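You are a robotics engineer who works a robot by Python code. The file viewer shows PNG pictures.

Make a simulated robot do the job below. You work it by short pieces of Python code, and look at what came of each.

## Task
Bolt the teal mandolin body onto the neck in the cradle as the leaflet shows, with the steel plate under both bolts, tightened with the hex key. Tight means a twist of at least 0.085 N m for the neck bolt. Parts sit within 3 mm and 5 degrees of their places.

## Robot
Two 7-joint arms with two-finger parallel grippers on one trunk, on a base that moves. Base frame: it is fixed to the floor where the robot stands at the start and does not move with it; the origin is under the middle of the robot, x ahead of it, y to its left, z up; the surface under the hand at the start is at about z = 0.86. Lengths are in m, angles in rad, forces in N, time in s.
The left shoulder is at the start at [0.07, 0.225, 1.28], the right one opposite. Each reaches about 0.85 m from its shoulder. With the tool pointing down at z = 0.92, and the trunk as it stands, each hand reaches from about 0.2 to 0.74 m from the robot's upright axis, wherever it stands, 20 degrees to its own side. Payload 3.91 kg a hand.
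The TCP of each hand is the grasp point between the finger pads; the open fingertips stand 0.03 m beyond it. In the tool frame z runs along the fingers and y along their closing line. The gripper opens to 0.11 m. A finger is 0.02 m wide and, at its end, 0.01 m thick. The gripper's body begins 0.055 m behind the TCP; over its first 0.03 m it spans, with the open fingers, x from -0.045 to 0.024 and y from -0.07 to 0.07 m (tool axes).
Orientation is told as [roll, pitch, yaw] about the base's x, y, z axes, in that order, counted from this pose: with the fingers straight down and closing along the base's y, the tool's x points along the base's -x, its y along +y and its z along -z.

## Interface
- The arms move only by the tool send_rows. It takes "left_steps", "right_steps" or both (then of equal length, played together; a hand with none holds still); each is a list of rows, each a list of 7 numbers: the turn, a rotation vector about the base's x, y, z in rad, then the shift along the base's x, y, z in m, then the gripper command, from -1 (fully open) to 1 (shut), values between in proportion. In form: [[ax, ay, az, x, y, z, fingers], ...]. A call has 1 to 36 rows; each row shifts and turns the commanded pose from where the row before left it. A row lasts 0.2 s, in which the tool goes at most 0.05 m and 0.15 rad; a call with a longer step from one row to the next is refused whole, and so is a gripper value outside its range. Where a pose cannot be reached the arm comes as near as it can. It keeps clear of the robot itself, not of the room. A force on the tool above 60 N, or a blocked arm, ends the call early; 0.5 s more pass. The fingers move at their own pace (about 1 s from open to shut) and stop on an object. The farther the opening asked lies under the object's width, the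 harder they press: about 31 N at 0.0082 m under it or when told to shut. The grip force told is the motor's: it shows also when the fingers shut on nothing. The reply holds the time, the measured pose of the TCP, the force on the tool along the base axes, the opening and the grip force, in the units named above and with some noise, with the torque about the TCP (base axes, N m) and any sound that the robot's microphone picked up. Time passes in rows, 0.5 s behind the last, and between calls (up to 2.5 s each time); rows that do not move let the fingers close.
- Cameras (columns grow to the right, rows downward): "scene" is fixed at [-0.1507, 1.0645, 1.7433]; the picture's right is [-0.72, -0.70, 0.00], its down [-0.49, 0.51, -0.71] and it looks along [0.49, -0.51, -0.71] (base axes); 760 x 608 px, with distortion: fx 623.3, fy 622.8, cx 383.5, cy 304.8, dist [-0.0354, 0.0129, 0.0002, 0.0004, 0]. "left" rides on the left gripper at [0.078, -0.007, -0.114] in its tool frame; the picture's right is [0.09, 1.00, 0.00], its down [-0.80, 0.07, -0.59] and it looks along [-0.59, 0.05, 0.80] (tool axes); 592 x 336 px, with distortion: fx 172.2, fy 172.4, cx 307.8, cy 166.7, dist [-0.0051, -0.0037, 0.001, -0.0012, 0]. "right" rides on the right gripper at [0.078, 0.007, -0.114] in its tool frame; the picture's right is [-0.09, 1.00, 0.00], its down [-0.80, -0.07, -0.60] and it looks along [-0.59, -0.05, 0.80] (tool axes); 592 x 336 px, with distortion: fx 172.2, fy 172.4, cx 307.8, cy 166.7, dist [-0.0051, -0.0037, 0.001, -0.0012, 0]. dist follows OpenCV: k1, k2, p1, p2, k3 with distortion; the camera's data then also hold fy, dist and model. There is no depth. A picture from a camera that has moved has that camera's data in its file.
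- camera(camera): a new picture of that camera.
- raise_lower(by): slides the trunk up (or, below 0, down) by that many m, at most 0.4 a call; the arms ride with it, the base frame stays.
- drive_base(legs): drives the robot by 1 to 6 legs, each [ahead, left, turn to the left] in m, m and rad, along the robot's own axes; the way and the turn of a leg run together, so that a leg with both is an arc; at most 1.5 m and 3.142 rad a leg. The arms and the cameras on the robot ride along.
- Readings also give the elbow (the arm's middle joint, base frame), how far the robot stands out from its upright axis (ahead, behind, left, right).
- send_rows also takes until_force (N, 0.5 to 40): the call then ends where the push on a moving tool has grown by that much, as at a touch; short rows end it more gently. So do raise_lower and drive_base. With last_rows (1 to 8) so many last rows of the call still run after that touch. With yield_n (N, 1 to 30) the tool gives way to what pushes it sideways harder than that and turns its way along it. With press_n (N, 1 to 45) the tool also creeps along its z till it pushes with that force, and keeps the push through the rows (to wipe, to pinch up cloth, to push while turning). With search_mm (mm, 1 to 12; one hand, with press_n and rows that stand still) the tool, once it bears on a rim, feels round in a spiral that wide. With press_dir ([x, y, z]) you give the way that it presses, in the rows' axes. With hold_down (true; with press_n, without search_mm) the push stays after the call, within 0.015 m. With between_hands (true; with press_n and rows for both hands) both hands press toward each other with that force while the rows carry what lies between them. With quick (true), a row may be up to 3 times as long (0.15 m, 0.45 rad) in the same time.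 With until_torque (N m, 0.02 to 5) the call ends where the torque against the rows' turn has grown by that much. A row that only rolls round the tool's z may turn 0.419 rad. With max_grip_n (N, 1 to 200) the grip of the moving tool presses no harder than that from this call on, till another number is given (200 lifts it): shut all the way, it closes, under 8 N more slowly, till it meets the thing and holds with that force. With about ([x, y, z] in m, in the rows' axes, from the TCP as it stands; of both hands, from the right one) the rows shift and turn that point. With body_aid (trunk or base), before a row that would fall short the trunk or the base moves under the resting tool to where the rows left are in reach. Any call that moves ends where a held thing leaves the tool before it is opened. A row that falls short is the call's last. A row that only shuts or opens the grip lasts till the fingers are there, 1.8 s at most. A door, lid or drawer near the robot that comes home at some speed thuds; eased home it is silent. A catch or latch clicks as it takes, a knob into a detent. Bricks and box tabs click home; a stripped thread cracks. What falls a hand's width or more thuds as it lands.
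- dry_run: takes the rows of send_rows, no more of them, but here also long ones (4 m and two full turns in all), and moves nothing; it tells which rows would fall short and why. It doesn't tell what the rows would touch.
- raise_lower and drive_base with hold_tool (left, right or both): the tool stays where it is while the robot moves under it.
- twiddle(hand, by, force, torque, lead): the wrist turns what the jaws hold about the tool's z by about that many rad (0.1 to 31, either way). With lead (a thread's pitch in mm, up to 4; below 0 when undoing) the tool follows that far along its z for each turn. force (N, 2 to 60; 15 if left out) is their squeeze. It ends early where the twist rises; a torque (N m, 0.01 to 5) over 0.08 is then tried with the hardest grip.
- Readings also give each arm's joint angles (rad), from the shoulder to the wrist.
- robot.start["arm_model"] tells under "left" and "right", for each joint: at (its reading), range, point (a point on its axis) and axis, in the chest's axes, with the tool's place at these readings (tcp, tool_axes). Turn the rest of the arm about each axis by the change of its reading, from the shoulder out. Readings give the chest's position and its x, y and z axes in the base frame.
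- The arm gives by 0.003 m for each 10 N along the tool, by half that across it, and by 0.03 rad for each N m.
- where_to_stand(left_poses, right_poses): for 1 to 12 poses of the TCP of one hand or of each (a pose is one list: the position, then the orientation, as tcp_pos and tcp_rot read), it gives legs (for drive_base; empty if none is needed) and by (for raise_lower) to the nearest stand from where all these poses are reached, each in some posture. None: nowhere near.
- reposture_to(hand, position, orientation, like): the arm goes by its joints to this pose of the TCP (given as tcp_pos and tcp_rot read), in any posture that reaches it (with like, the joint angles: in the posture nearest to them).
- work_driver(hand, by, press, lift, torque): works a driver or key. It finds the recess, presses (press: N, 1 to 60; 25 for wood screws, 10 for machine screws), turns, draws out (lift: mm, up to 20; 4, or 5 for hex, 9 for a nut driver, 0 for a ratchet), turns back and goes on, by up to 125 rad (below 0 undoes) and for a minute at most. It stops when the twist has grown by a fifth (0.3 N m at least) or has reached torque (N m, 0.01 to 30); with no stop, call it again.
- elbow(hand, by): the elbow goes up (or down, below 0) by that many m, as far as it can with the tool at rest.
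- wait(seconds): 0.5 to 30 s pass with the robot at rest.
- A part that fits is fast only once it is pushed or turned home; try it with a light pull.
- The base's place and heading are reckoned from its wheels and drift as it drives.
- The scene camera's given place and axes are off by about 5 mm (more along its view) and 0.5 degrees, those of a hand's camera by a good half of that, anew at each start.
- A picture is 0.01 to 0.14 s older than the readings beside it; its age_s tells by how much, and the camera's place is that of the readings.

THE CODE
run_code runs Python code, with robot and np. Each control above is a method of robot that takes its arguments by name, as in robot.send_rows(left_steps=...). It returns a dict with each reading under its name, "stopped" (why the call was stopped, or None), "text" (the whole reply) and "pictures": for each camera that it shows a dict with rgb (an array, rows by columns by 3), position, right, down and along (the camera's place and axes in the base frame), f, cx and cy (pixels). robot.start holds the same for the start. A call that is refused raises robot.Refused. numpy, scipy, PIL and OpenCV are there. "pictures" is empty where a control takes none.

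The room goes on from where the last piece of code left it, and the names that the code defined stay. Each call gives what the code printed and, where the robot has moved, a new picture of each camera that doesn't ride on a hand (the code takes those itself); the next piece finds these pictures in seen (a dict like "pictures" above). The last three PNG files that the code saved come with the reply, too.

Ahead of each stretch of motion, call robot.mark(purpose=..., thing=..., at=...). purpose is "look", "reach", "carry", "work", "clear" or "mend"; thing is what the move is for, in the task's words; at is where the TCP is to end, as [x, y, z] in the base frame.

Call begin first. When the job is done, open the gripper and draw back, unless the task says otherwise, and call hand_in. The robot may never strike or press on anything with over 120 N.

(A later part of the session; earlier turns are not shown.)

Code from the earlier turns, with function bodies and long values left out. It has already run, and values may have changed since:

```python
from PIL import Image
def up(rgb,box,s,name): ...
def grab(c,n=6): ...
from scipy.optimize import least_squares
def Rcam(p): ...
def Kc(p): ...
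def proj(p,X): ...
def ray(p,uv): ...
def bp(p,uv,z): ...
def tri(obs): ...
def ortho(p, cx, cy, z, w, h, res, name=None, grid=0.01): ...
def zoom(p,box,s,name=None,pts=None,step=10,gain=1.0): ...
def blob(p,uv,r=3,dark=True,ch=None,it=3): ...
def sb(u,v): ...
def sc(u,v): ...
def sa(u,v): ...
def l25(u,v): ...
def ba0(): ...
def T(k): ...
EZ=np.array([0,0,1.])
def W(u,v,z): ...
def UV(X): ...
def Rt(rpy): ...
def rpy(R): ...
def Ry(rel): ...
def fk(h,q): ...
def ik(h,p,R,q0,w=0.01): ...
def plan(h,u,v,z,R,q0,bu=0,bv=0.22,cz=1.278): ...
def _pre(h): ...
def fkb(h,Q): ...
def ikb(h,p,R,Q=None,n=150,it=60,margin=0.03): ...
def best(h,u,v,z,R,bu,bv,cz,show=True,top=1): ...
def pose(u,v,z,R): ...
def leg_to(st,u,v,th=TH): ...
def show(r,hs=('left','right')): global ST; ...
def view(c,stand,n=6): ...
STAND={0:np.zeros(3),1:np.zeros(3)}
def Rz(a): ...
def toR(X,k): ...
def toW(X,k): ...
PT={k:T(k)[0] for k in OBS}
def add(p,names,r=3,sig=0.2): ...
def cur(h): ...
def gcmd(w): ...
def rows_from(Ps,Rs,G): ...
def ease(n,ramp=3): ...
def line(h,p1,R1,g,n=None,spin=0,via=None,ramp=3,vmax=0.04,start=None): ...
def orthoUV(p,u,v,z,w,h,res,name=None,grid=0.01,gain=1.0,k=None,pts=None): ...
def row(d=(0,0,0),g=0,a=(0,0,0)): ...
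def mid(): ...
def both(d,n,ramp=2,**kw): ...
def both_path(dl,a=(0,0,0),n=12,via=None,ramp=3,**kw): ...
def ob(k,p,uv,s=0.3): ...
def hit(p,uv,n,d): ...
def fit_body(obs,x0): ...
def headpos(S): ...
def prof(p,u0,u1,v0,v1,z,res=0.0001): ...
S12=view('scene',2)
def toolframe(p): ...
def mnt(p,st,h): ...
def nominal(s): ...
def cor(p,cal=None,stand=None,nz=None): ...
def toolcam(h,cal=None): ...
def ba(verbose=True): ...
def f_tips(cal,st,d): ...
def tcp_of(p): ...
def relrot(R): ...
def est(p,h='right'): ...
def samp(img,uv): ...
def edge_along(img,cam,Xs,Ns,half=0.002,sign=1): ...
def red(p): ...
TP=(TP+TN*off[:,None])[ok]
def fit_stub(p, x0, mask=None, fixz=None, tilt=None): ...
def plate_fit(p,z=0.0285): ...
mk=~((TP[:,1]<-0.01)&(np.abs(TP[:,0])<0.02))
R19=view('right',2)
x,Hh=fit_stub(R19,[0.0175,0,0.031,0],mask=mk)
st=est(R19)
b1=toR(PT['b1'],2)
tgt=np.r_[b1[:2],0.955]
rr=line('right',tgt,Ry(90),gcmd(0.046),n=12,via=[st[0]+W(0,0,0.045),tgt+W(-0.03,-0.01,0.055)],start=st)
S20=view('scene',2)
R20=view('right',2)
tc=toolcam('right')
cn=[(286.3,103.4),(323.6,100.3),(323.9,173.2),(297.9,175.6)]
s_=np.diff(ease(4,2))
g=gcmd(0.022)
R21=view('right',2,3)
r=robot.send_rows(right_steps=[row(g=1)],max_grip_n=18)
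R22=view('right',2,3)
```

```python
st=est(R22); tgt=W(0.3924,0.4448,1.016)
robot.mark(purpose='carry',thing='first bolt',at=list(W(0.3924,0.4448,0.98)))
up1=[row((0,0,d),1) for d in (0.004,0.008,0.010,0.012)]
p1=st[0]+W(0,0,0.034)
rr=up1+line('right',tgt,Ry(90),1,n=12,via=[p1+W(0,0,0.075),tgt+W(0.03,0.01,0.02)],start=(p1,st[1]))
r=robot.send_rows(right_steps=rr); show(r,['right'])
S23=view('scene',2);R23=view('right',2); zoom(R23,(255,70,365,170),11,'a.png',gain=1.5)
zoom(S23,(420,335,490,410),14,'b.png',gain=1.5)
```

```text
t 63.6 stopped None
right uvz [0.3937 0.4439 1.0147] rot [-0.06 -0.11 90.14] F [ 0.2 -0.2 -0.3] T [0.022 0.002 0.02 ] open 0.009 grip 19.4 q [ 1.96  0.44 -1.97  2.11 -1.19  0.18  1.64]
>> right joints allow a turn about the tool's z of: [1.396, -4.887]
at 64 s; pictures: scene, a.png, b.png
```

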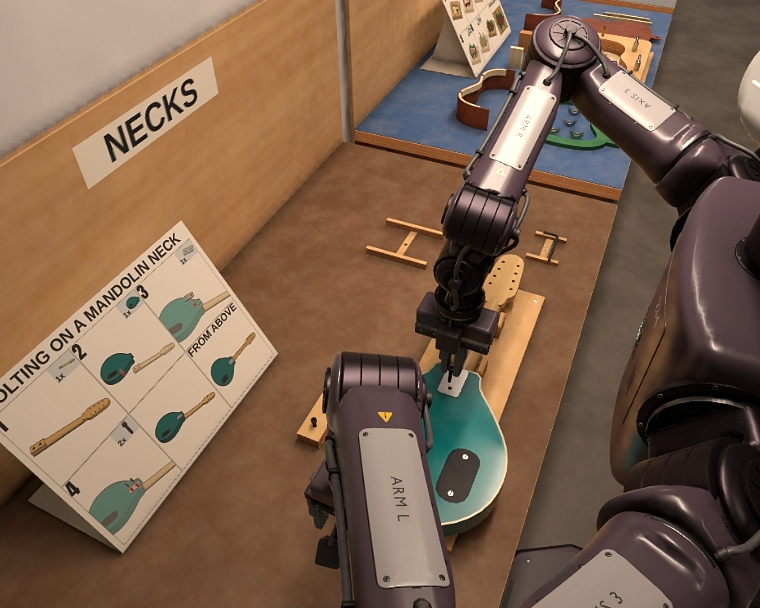

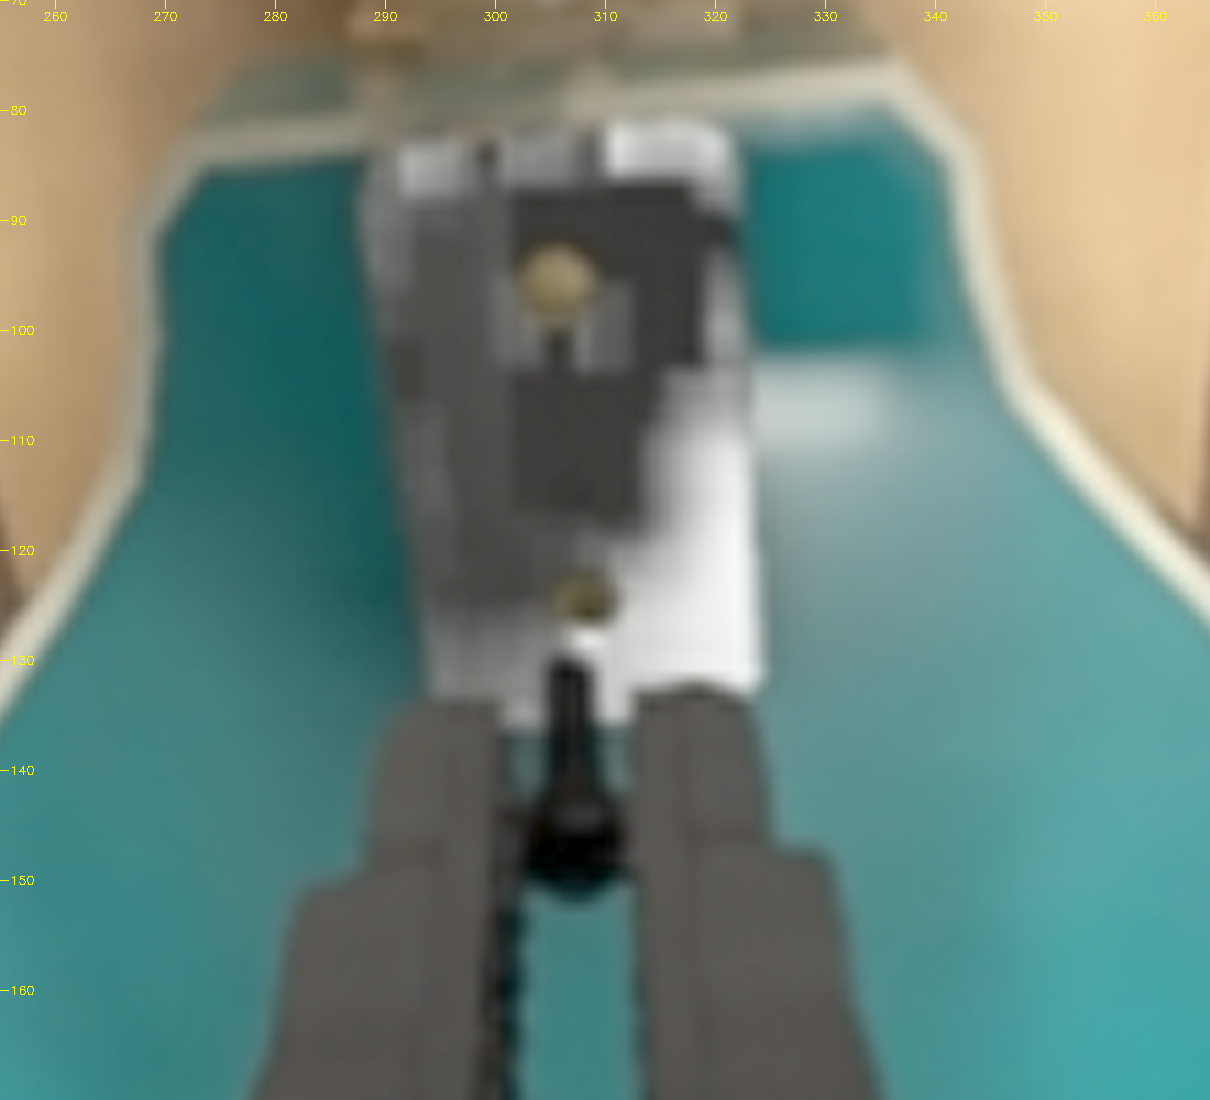

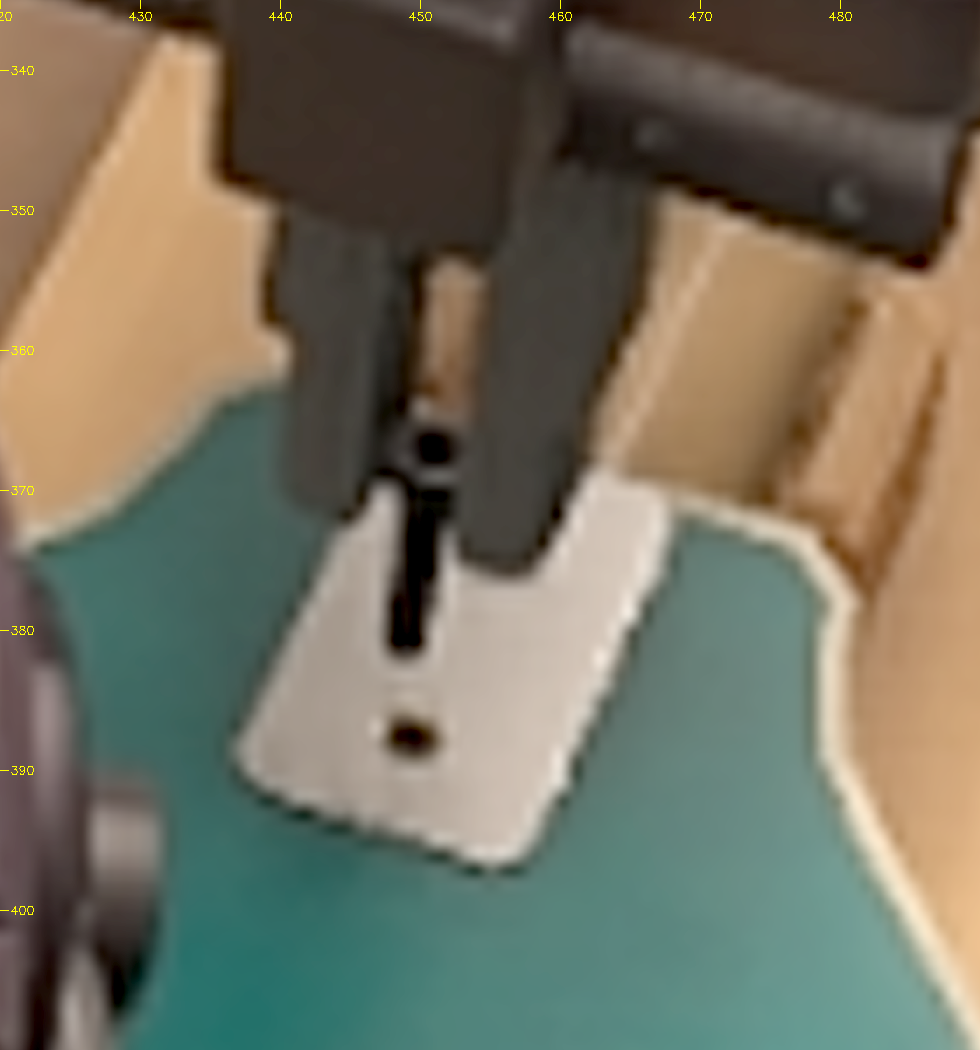

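```python
HOLE_S=[blob(S12,(455.9,373.7),3.5,ch=1),blob(S12,(449.2,387.8),3.5,ch=1)]
def rel(R,S,tip_h,tip_s,hole,x0z):
    x,Hh=fit_stub(R,[0.032*hole,0,x0z,0],mask=mk&(TP[:,1]<0.03))
    Rtool=Ry(90); cs=cor(S); Hw=bp(cs,HOLE_S[hole],0.9405)
    def f(X):
        Xw=Hw+Rz(STAND[2][2])@(Rtool@(X-Hh[hole]))
        return np.r_[(proj(toolcam(R['cam']),X)[0]-tip_h)/0.3,(proj(cs,Xw)[0]-tip_s)/0.25]
    s=least_squares(f,[0,0,0.06],x_scale=0.001); print('res',s.fun,'tip',s.x,'hole',Hh[hole])
    d=UV(Rtool@(Hh[hole]-s.x)); print('move uvz',d); return s.x,Hh,d
tip,Hh,d=rel(R23,S23,(306.8,131.9),(449.05,380.8),1,0.075)
hd,_,_=rel(R23,S23,(307.4,147.4),(450.8,366.8),1,0.075)
print('plate holes',hit(tc,[(305.7,95.6),(308.3,124.6)],EZ,Hh[0][2]-0.001))
```

```text
n 69 rms mm 0.23 yaw -0.17
res [ 0.2492 -0.06   -0.2982 -0.0865] tip [-0.0017 -0.0005  0.0566] hole [-0.0005  0.001   0.0754]
move uvz [-0.0014 -0.0012 -0.0188]
n 69 rms mm 0.23 yaw -0.17
res [-0.4981  0.1188  0.6794  0.2113] tip [-0.0013  0.0001  0.0225] hole [-0.0005  0.001   0.0754]
move uvz [-0.0009 -0.0008 -0.0529]
plate holes [[ 0.0311  0.0011  0.0744]
 [-0.0011  0.0012  0.0744]]
at 64 s; pictures: none, as the robot has not moved
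```

```python
r=robot.send_rows(right_steps=[row((-0.0007,-0.0005,-0.005),1),row((-0.0007,-0.0005,-0.006),1),row((0,0,-0.003),1)]); show(r,['right'])
S24=view('scene',2);R24=view('right',2); zoom(R24,(275,85,345,160),14,'a.png',gain=1.5)
zoom(S24,(430,355,475,400),22,'b.png',gain=1.5,pts=HOLE_S)
```

```text
t 64.5 stopped None
right uvz [0.3897 0.444  1.0019] rot [ 0.06 -0.11 90.14] F [ 0.9 -0.1 -0.3] T [-0.021  0.029 -0.01 ] open 0.009 grip 19.1 q [ 1.92  0.43 -1.99  2.1  -1.18  0.14  1.64]
>> right joints allow a turn about the tool's z of: [1.396, -4.887]
at 65 s; pictures: scene, a.png, b.png
```

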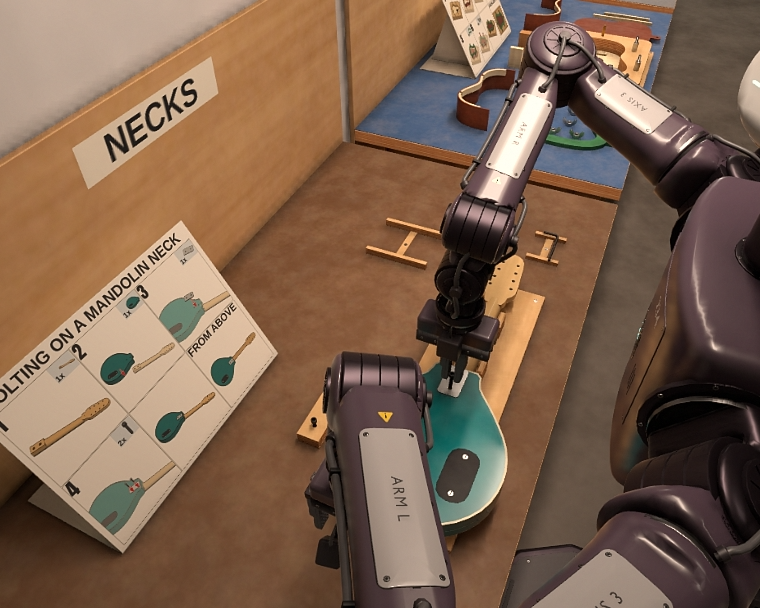

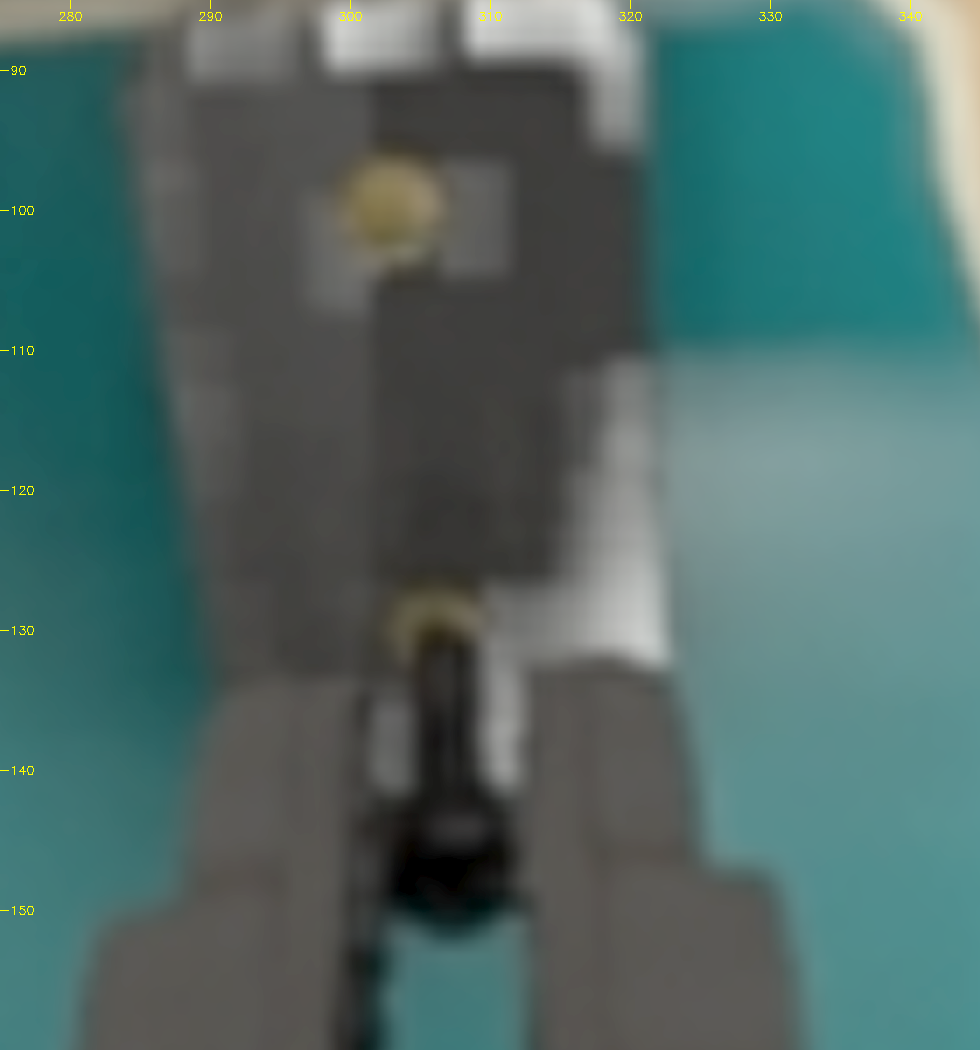

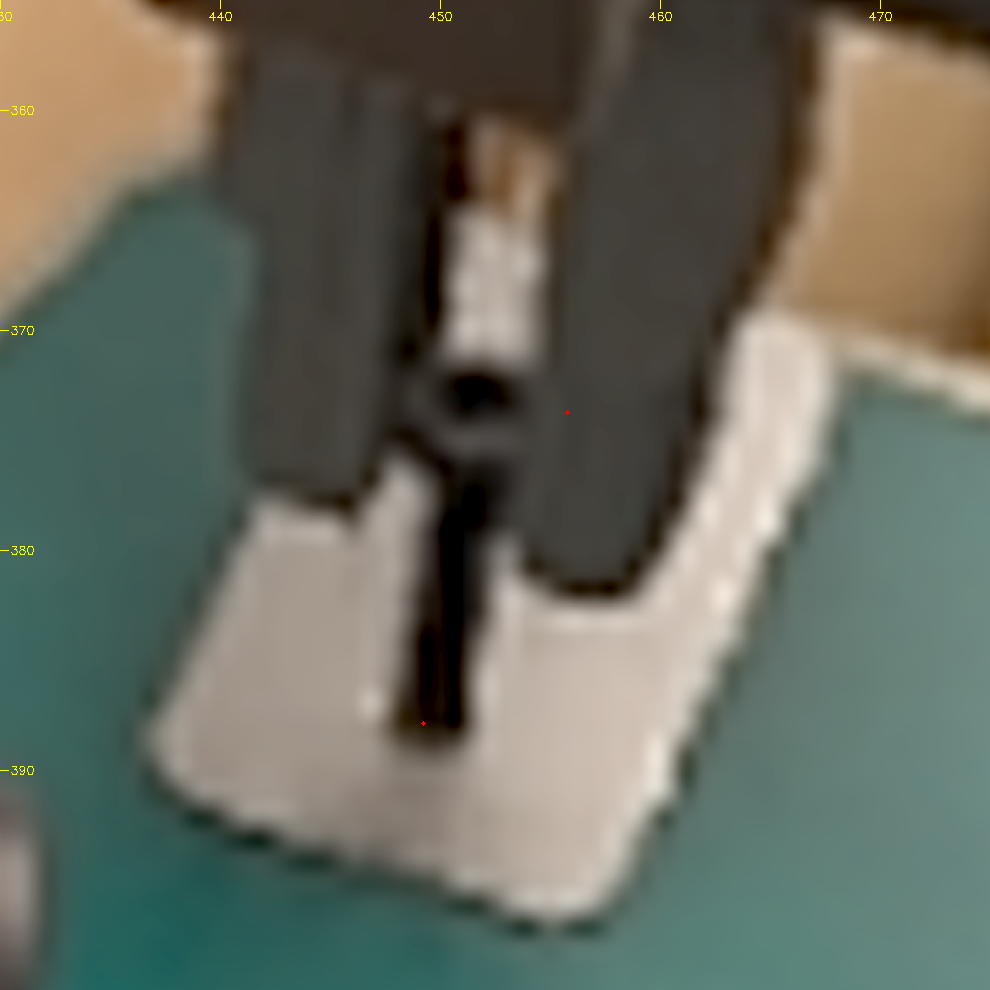

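```python
S24=view('scene',2);R24=view('right',2); zoom(R24,(275,85,345,160),14,'a.png',gain=1.5)
x,Hh=fit_stub(R24,[0.031,0,0.061,0],mask=mk&(TP[:,1]<0.03)); print(Hh); print('move',UV(Ry(90)@(Hh[1]-tip)))
```

```text
n 69 rms mm 0.18 yaw -0.18
[[ 0.0315 -0.0016  0.0619]
 [-0.0005 -0.0015  0.0619]]
move [ 0.001  -0.0013 -0.0053]
at 65 s; pictures: a.png
```

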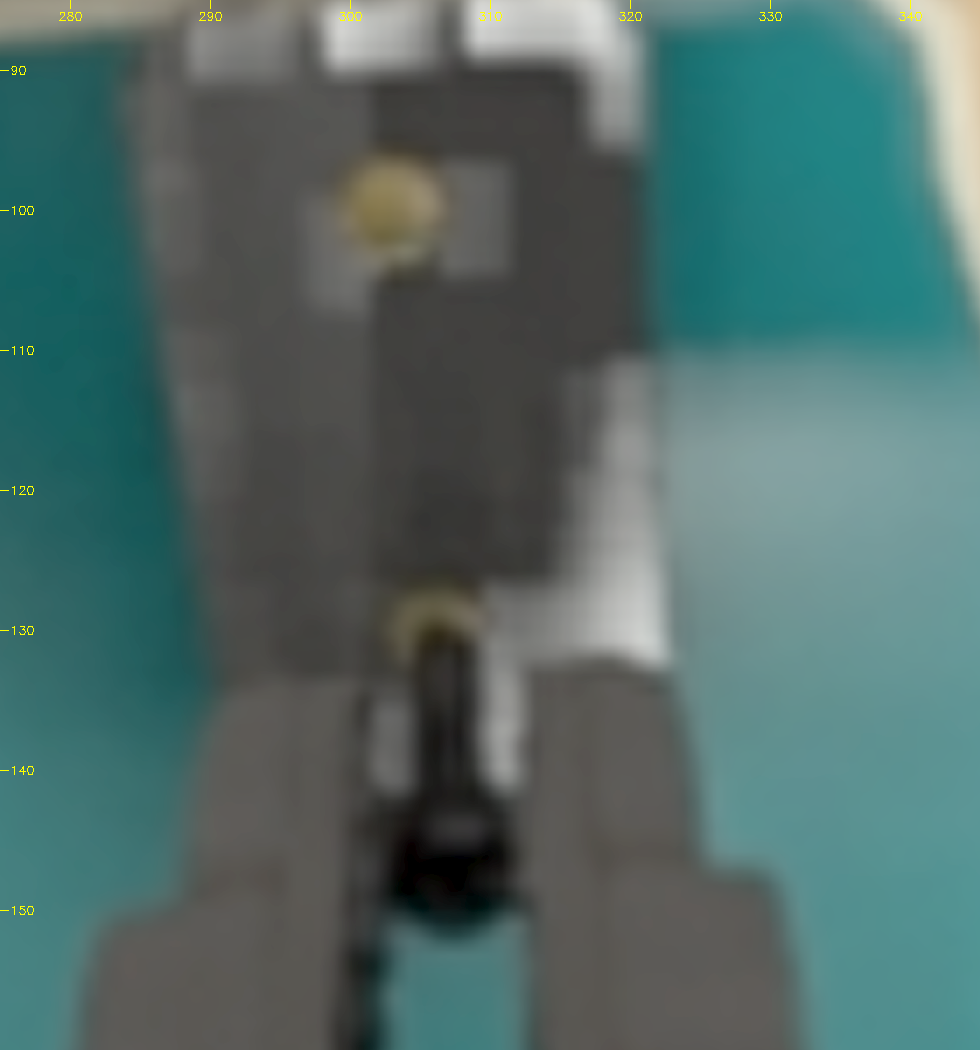

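```python
r=robot.send_rows(right_steps=[row((0.0007,-0.0009,-0.0015),1),row(g=1)]); show(r,['right'])
S25=view('scene',2,3);R25=view('right',2,4); zoom(R25,(275,85,345,160),14,'a.png',gain=1.5)
x,Hh=fit_stub(R25,[0.031,0,0.060,0],mask=mk&(TP[:,1]<0.03)); print(Hh); print('move',UV(Ry(90)@(Hh[1]-tip)))
```

```text
t 65.3 stopped None
right uvz [0.3918 0.4431 1.    ] rot [-0.06 -0.11 90.14] F [-0.4  0.8 -0.2] T [-0.009  0.004  0.   ] open 0.009 grip 18.9 q [ 1.92  0.43 -2.    2.1  -1.18  0.14  1.64]
>> right joints allow a turn about the tool's z of: [1.396, -4.887]
n 69 rms mm 0.20 yaw -0.20
[[ 0.0302 -0.0013  0.0604]
 [-0.0018 -0.0012  0.0604]]
move [ 0.0007  0.     -0.0039]
at 65 s; pictures: scene, a.png
```

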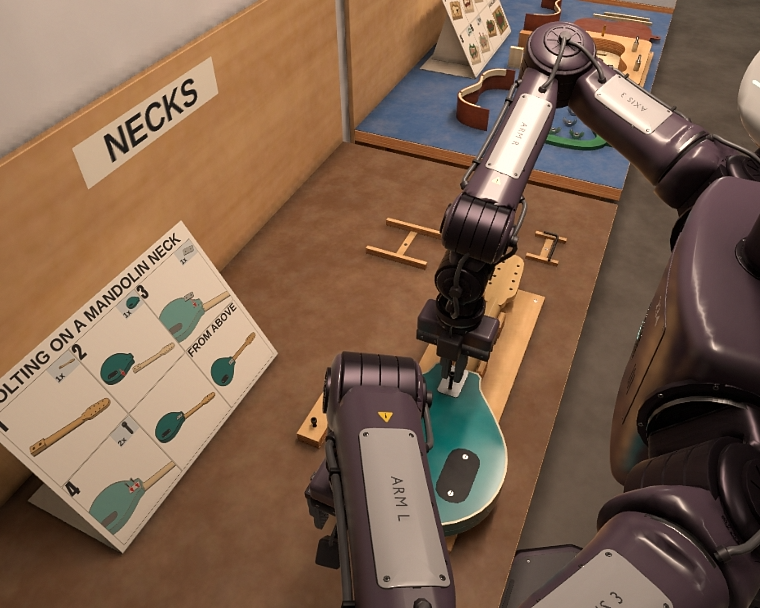

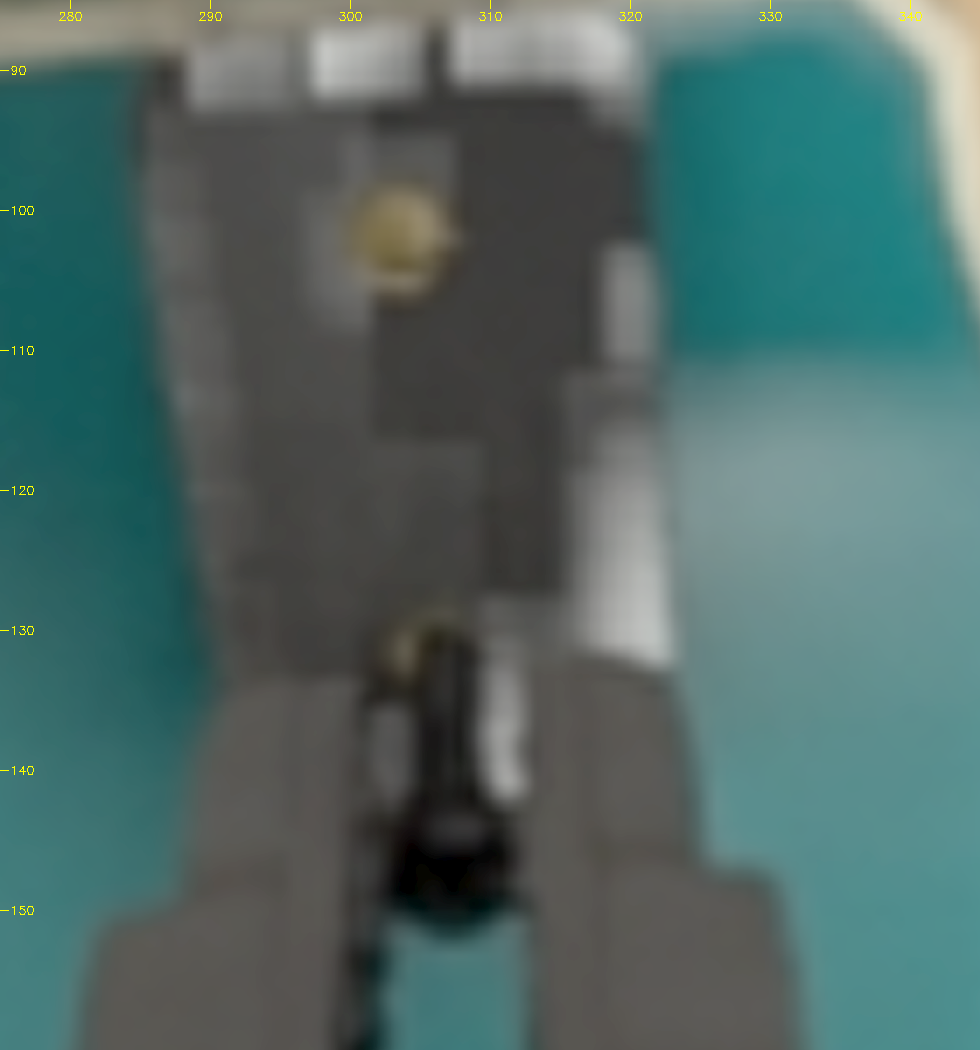

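```python
rr=[row((0.0005,0,-0.0015),1),row((0,0,-0.002),1),row((0,0,-0.002),1)]+[row((0,0,-0.004),1)]*4+[row((0,0,-0.002),1)]*5
r=robot.send_rows(right_steps=rr,until_force=4); show(r,['right'])
S26=view('scene',2,3);R26=view('right',2,4); zoom(R26,(275,85,345,170),12,'a.png',gain=1.5)
x,Hh=fit_stub(R26,[0.031,0,0.060-(1.0-cur('right')[0][2]),0],mask=mk&(TP[:,1]<0.03)); print(Hh)
zoom(S26,(430,355,475,400),22,'b.png',gain=1.5,pts=HOLE_S)
```

```text
t 67.9 stopped stopped in row 11 (right hand): the force on the tool changed by as much as was asked; the commanded pose now lies on the row's line, as far along as the tool got
right uvz [0.3919 0.4441 0.974 ] rot [ 0.06 -0.06 90.14] F [ 0.2 -1.9 -1.4] T [-0.028  0.011 -0.01 ] open 0.009 grip 18.9 q [ 1.88  0.4  -2.04  2.08 -1.13  0.08  1.62]
>> right joints allow a turn about the tool's z of: [1.396, -4.887]
>> stopped in row 11 (right hand): the force on the tool changed by as much as was asked; the commanded pose now lies on the row's line, as far along as the tool got
n 69 rms mm 0.18 yaw -0.07
[[ 0.0306 -0.0003  0.0349]
 [-0.0014 -0.0002  0.0349]]
at 68 s; pictures: scene, a.png, b.png
```

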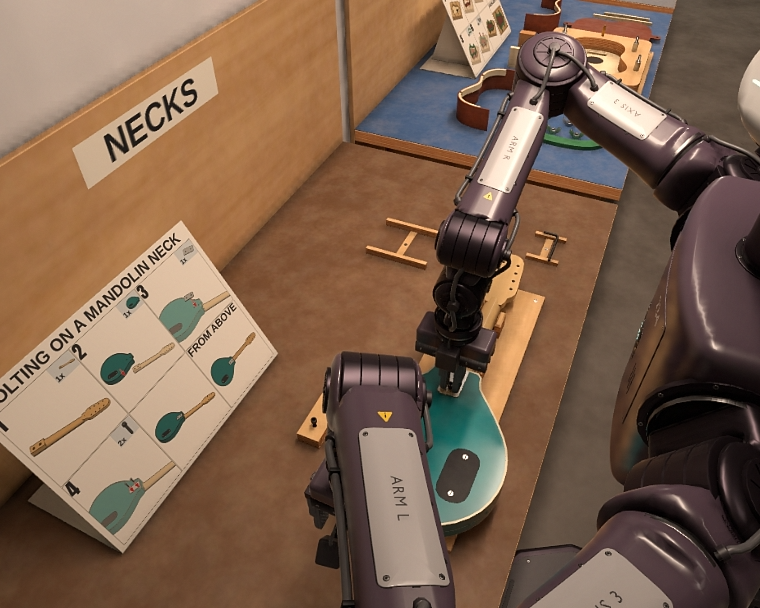

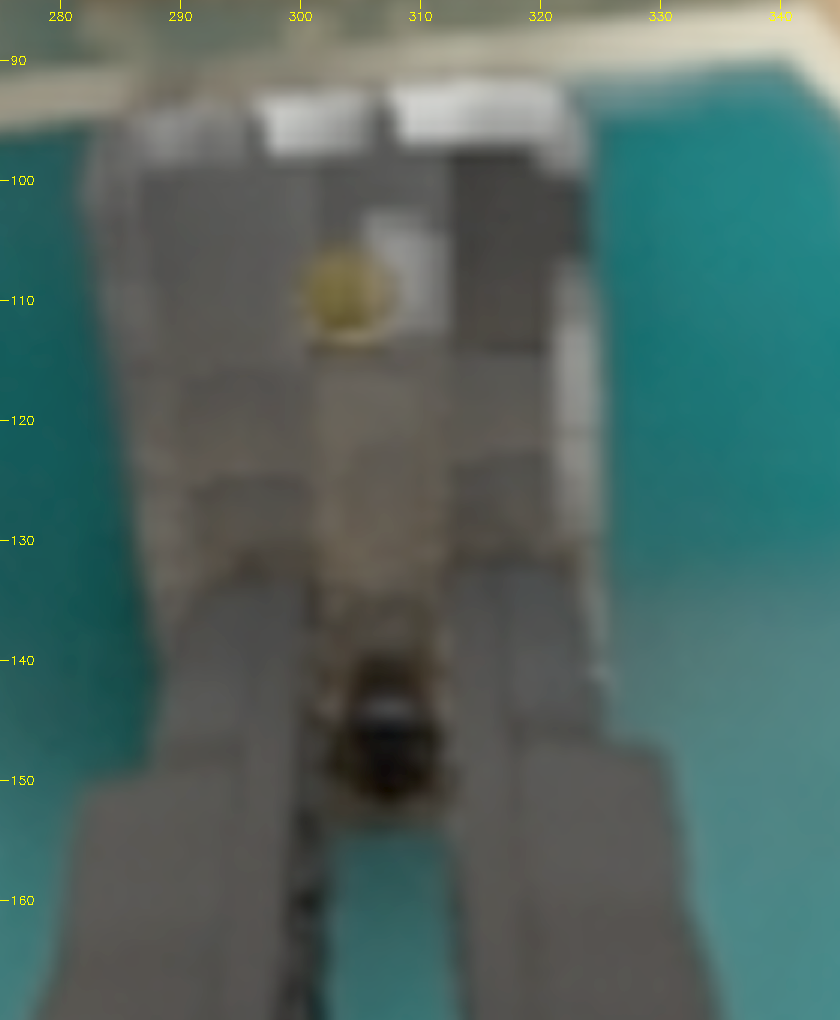

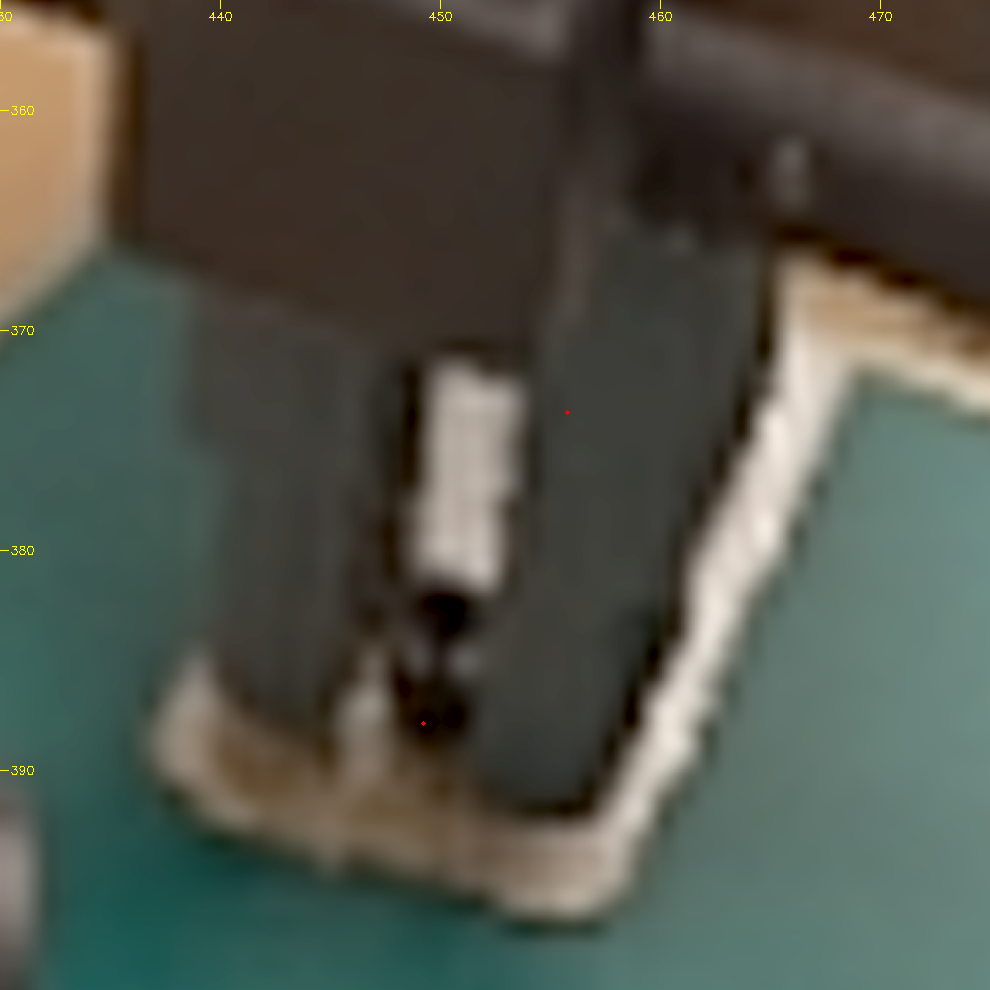

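```python
robot.mark(purpose='work',thing='first bolt',at=list(W(0.392,0.4452,0.974)))
g=gcmd(0.016)
r=robot.send_rows(right_steps=[row(g=g),row((0,0.0011,0.001),g)]); show(r,['right'])
S27=view('scene',2,4);R27=view('right',2,4)
x,Hh=fit_stub(R27,[0.031,0,0.036,0],mask=mk&(TP[:,1]<0.03)); print(Hh)
zoom(R27,(275,85,345,170),12,'a.png',gain=1.5)
zoom(S27,(430,355,475,400),22,'b.png',gain=1.5,pts=HOLE_S)
```

```text
t 69.0 stopped None
right uvz [0.3918 0.4438 0.9771] rot [-0.06 -0.06 89.79] F [ 0.9 -0.7 -0.1] T [-0.039 -0.018 -0.03 ] open 0.0165 grip 0.1 q [ 1.88  0.41 -2.04  2.08 -1.14  0.08  1.63]
>> right joints allow a turn about the tool's z of: [1.396, -4.887]
n 69 rms mm 0.20 yaw -0.38
[[ 0.0313 -0.0005  0.0359]
 [-0.0007 -0.0003  0.0359]]
at 69 s; pictures: scene, a.png, b.png
```

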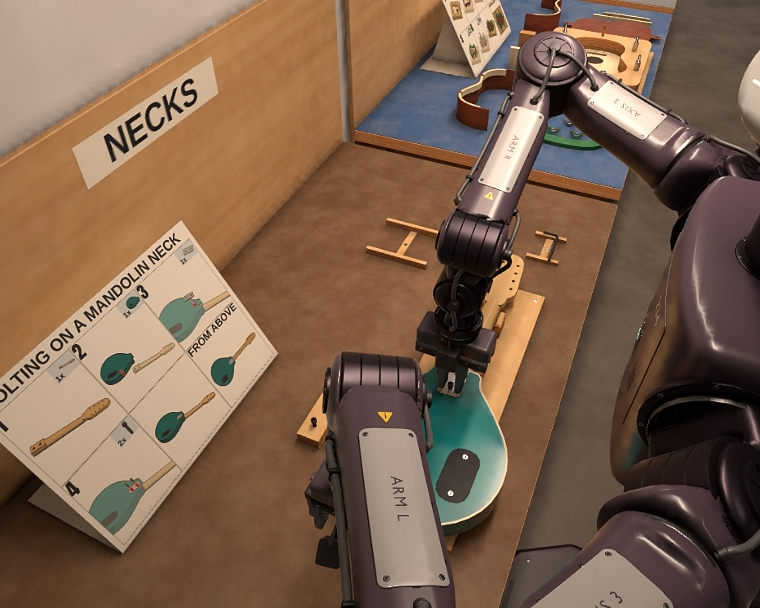

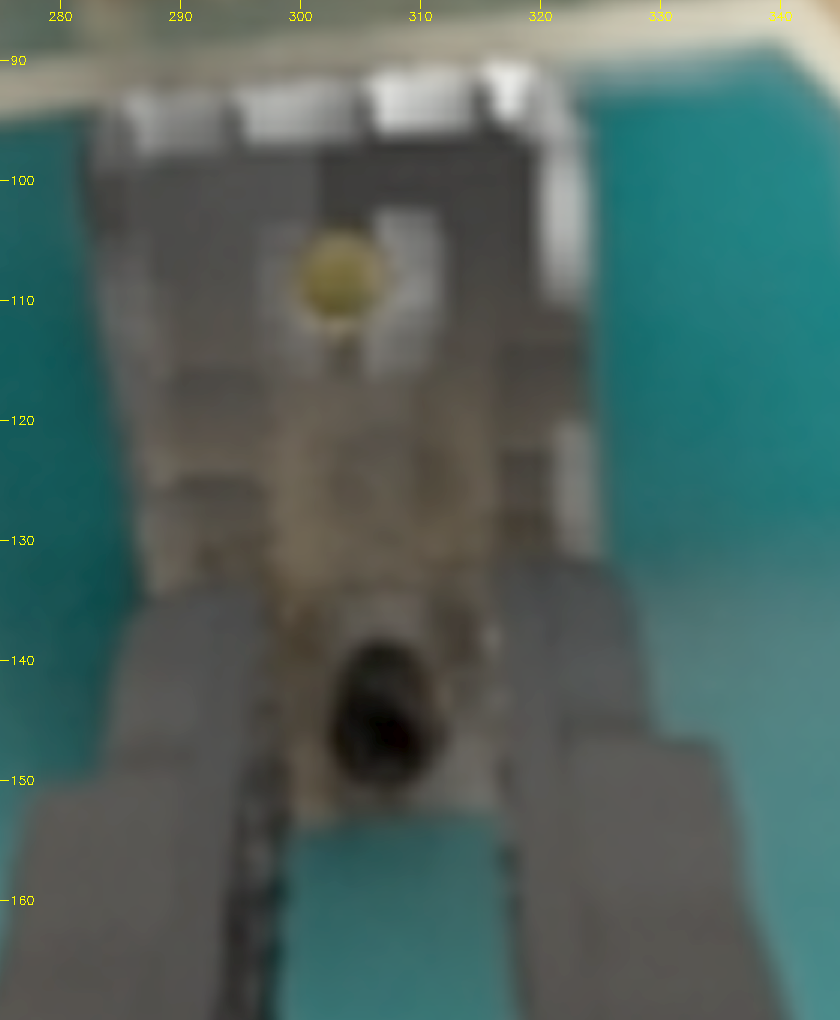

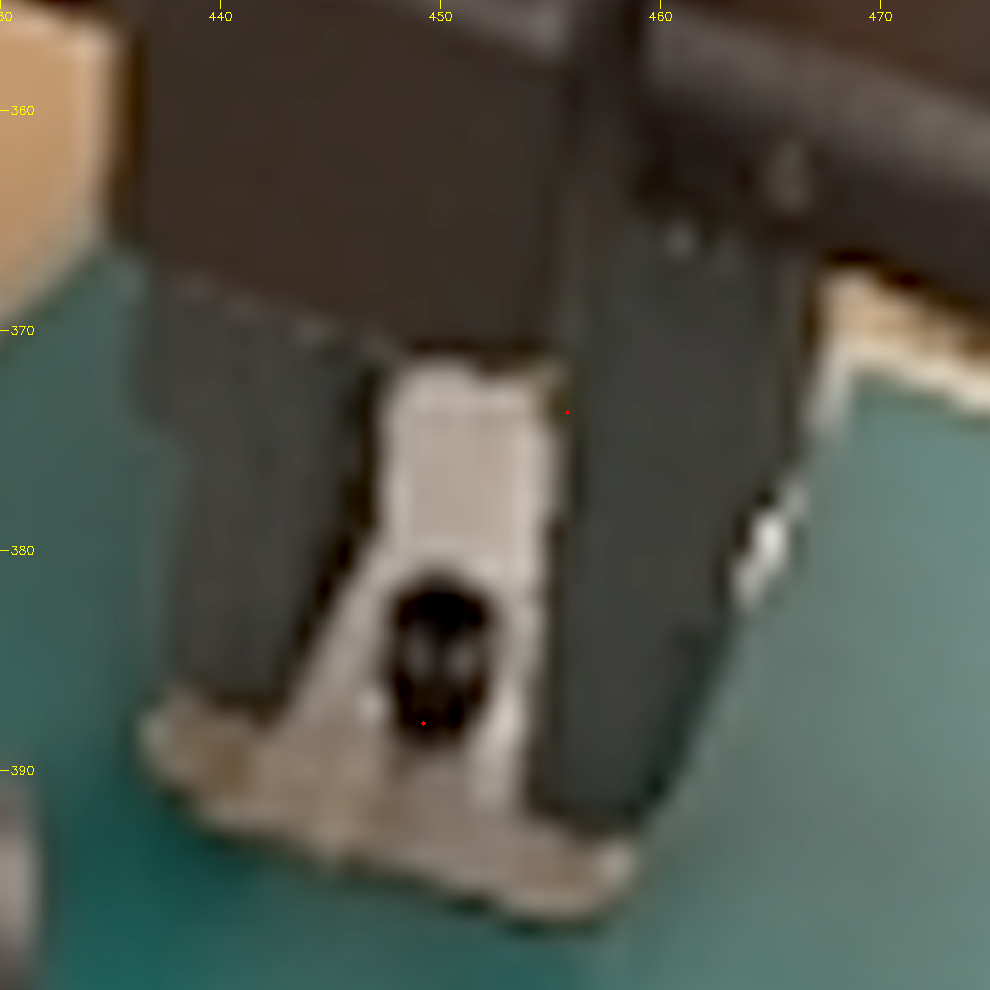

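```python
r=robot.twiddle(hand='right',by=9.4,force=12,torque=0.05,lead=0.8); show(r,['right'])
S28=view('scene',2,4);R28=view('right',2,4)
up(R28['rgb'],(0,0,592,336),2.5,'r.png')
Image.fromarray(np.hstack([zoom(S,(430,355,475,400),15,gain=1.5,pts=HOLE_S) for S in (S27,S28)])).save('b.png')
```

```text
t 104.1 stopped None
right uvz [0.3924 0.4438 0.9768] rot [-0.06 -0.4  90.83] F [ 0.4  0.2 -1.1] T [ 0.009 -0.004  0.   ] open 0.0169 grip 0.0 q [ 1.52  0.5  -1.68  2.03 -1.47 -0.1   1.52]
>> fingers rolled: 9.407
>> strokes: 4
at 104 s; pictures: scene, r.png, b.png
```

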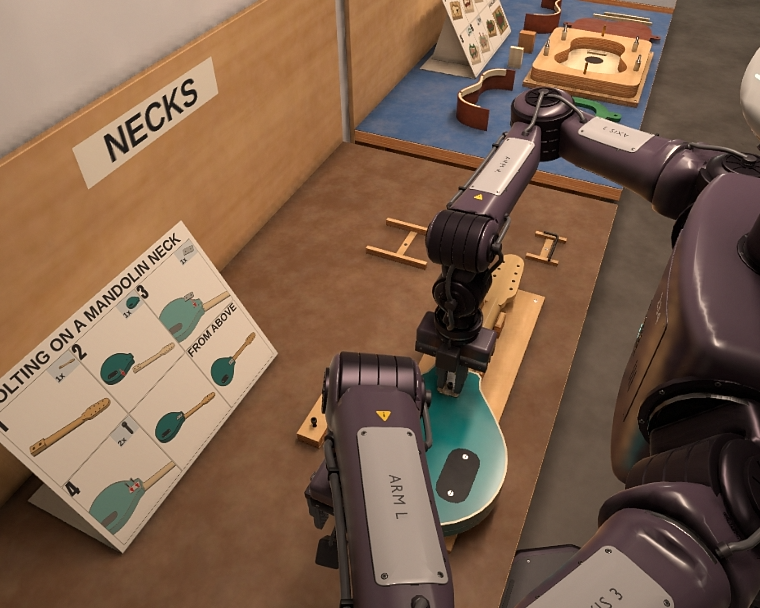

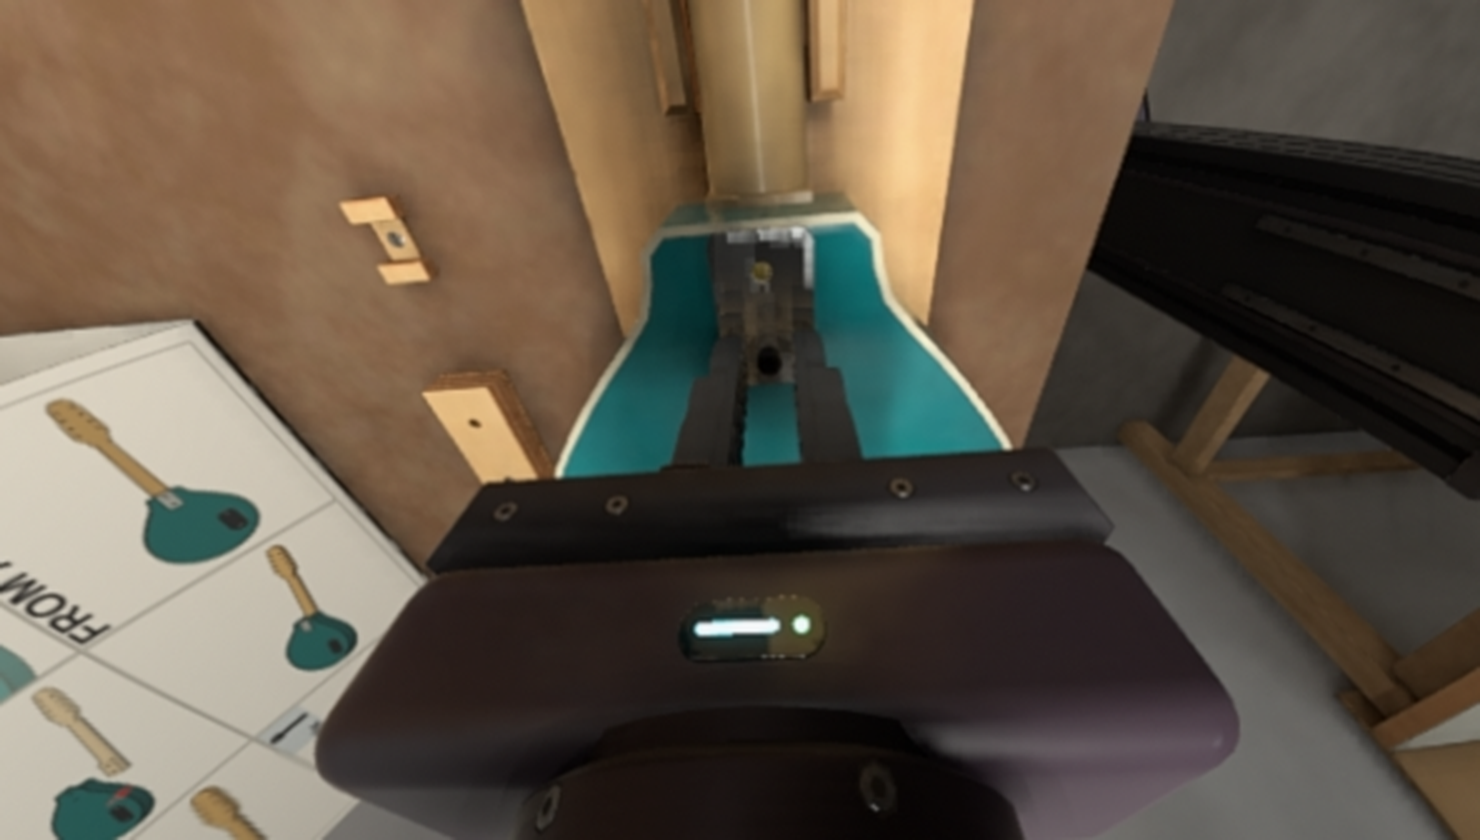

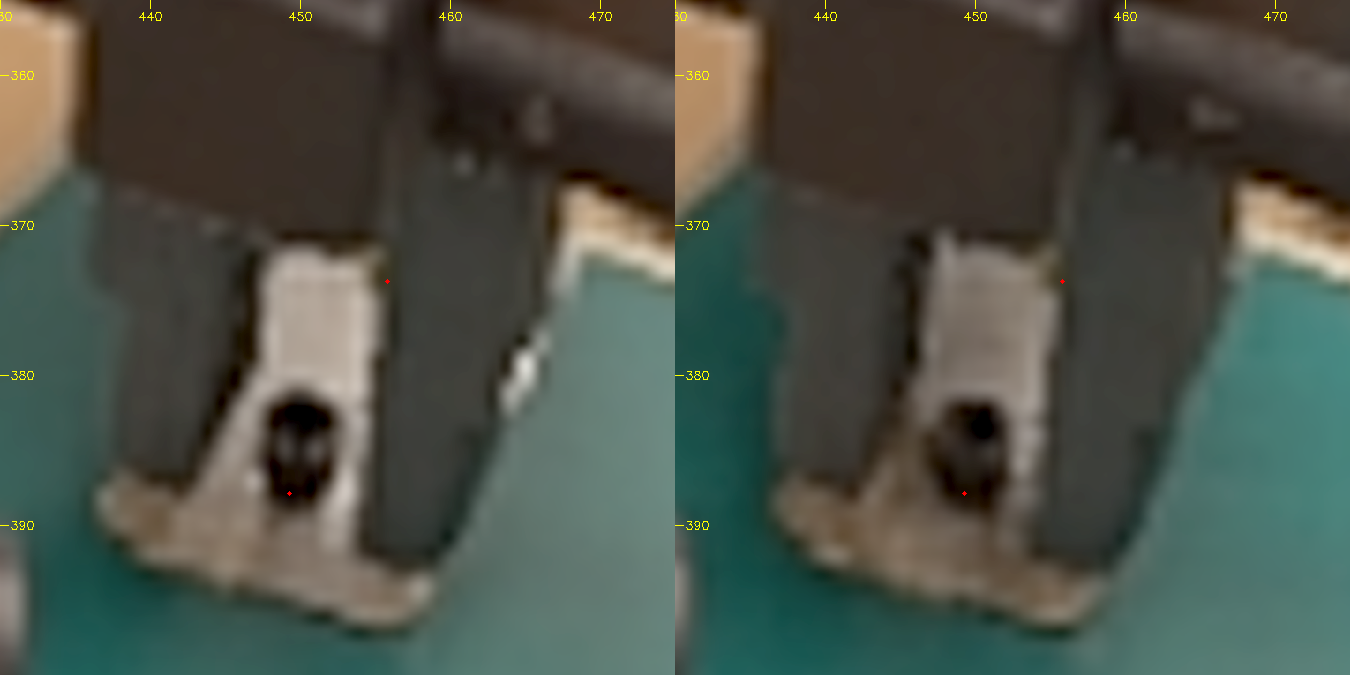

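```python
x,Hh=fit_stub(R28,[0.031,0,0.036,0],mask=mk&(TP[:,1]<0.03)); print(Hh)
print('plate hole',hit(tc,[blob(R28,proj(tc,Hh[0])[0],5,dark=False,ch=0)],EZ,Hh[0][2]-0.001))
st=est(R28); tgt=W(0.5803,0.5632,0.955)
robot.mark(purpose='reach',thing='second bolt',at=list(W(0.5803,0.5632,0.921)))
rr=line('right',tgt,Ry(90),gcmd(0.022),n=12,via=[st[0]+W(0,0,0.055),tgt+W(-0.03,-0.01,0.06)],start=st)
print(robot.dry_run(right_steps=rr)['text'])
r=robot.send_rows(right_steps=rr+[row(g=gcmd(0.022))]); show(r,['right'])
S29=view('scene',2);R29=view('right',2); zoom(R29,(275,60,345,160),11,'a.png',gain=1.3)
zoom(S29,(420,350,490,410),16,'b.png',gain=1.5,pts=HOLE_S)
```

```text
n 69 rms mm 0.17 yaw 0.58
[[ 0.0316  0.0002  0.0354]
 [-0.0004 -0.0002  0.0354]]
plate hole [[0.0301 0.0001 0.0344]]
every row is in reach
t 107.0 stopped None
right uvz [0.581  0.5666 0.9539] rot [-0.06  0.23 89.79] F [-0.3  0.  -0.1] T [-0.015  0.016  0.01 ] open 0.022 grip 0.0 q [ 1.66 -0.2  -2.09  0.88 -1.2   0.4   1.14]
>> right joints allow a turn about the tool's z of: [2.094, -4.538]
at 107 s; pictures: scene, a.png, b.png
```

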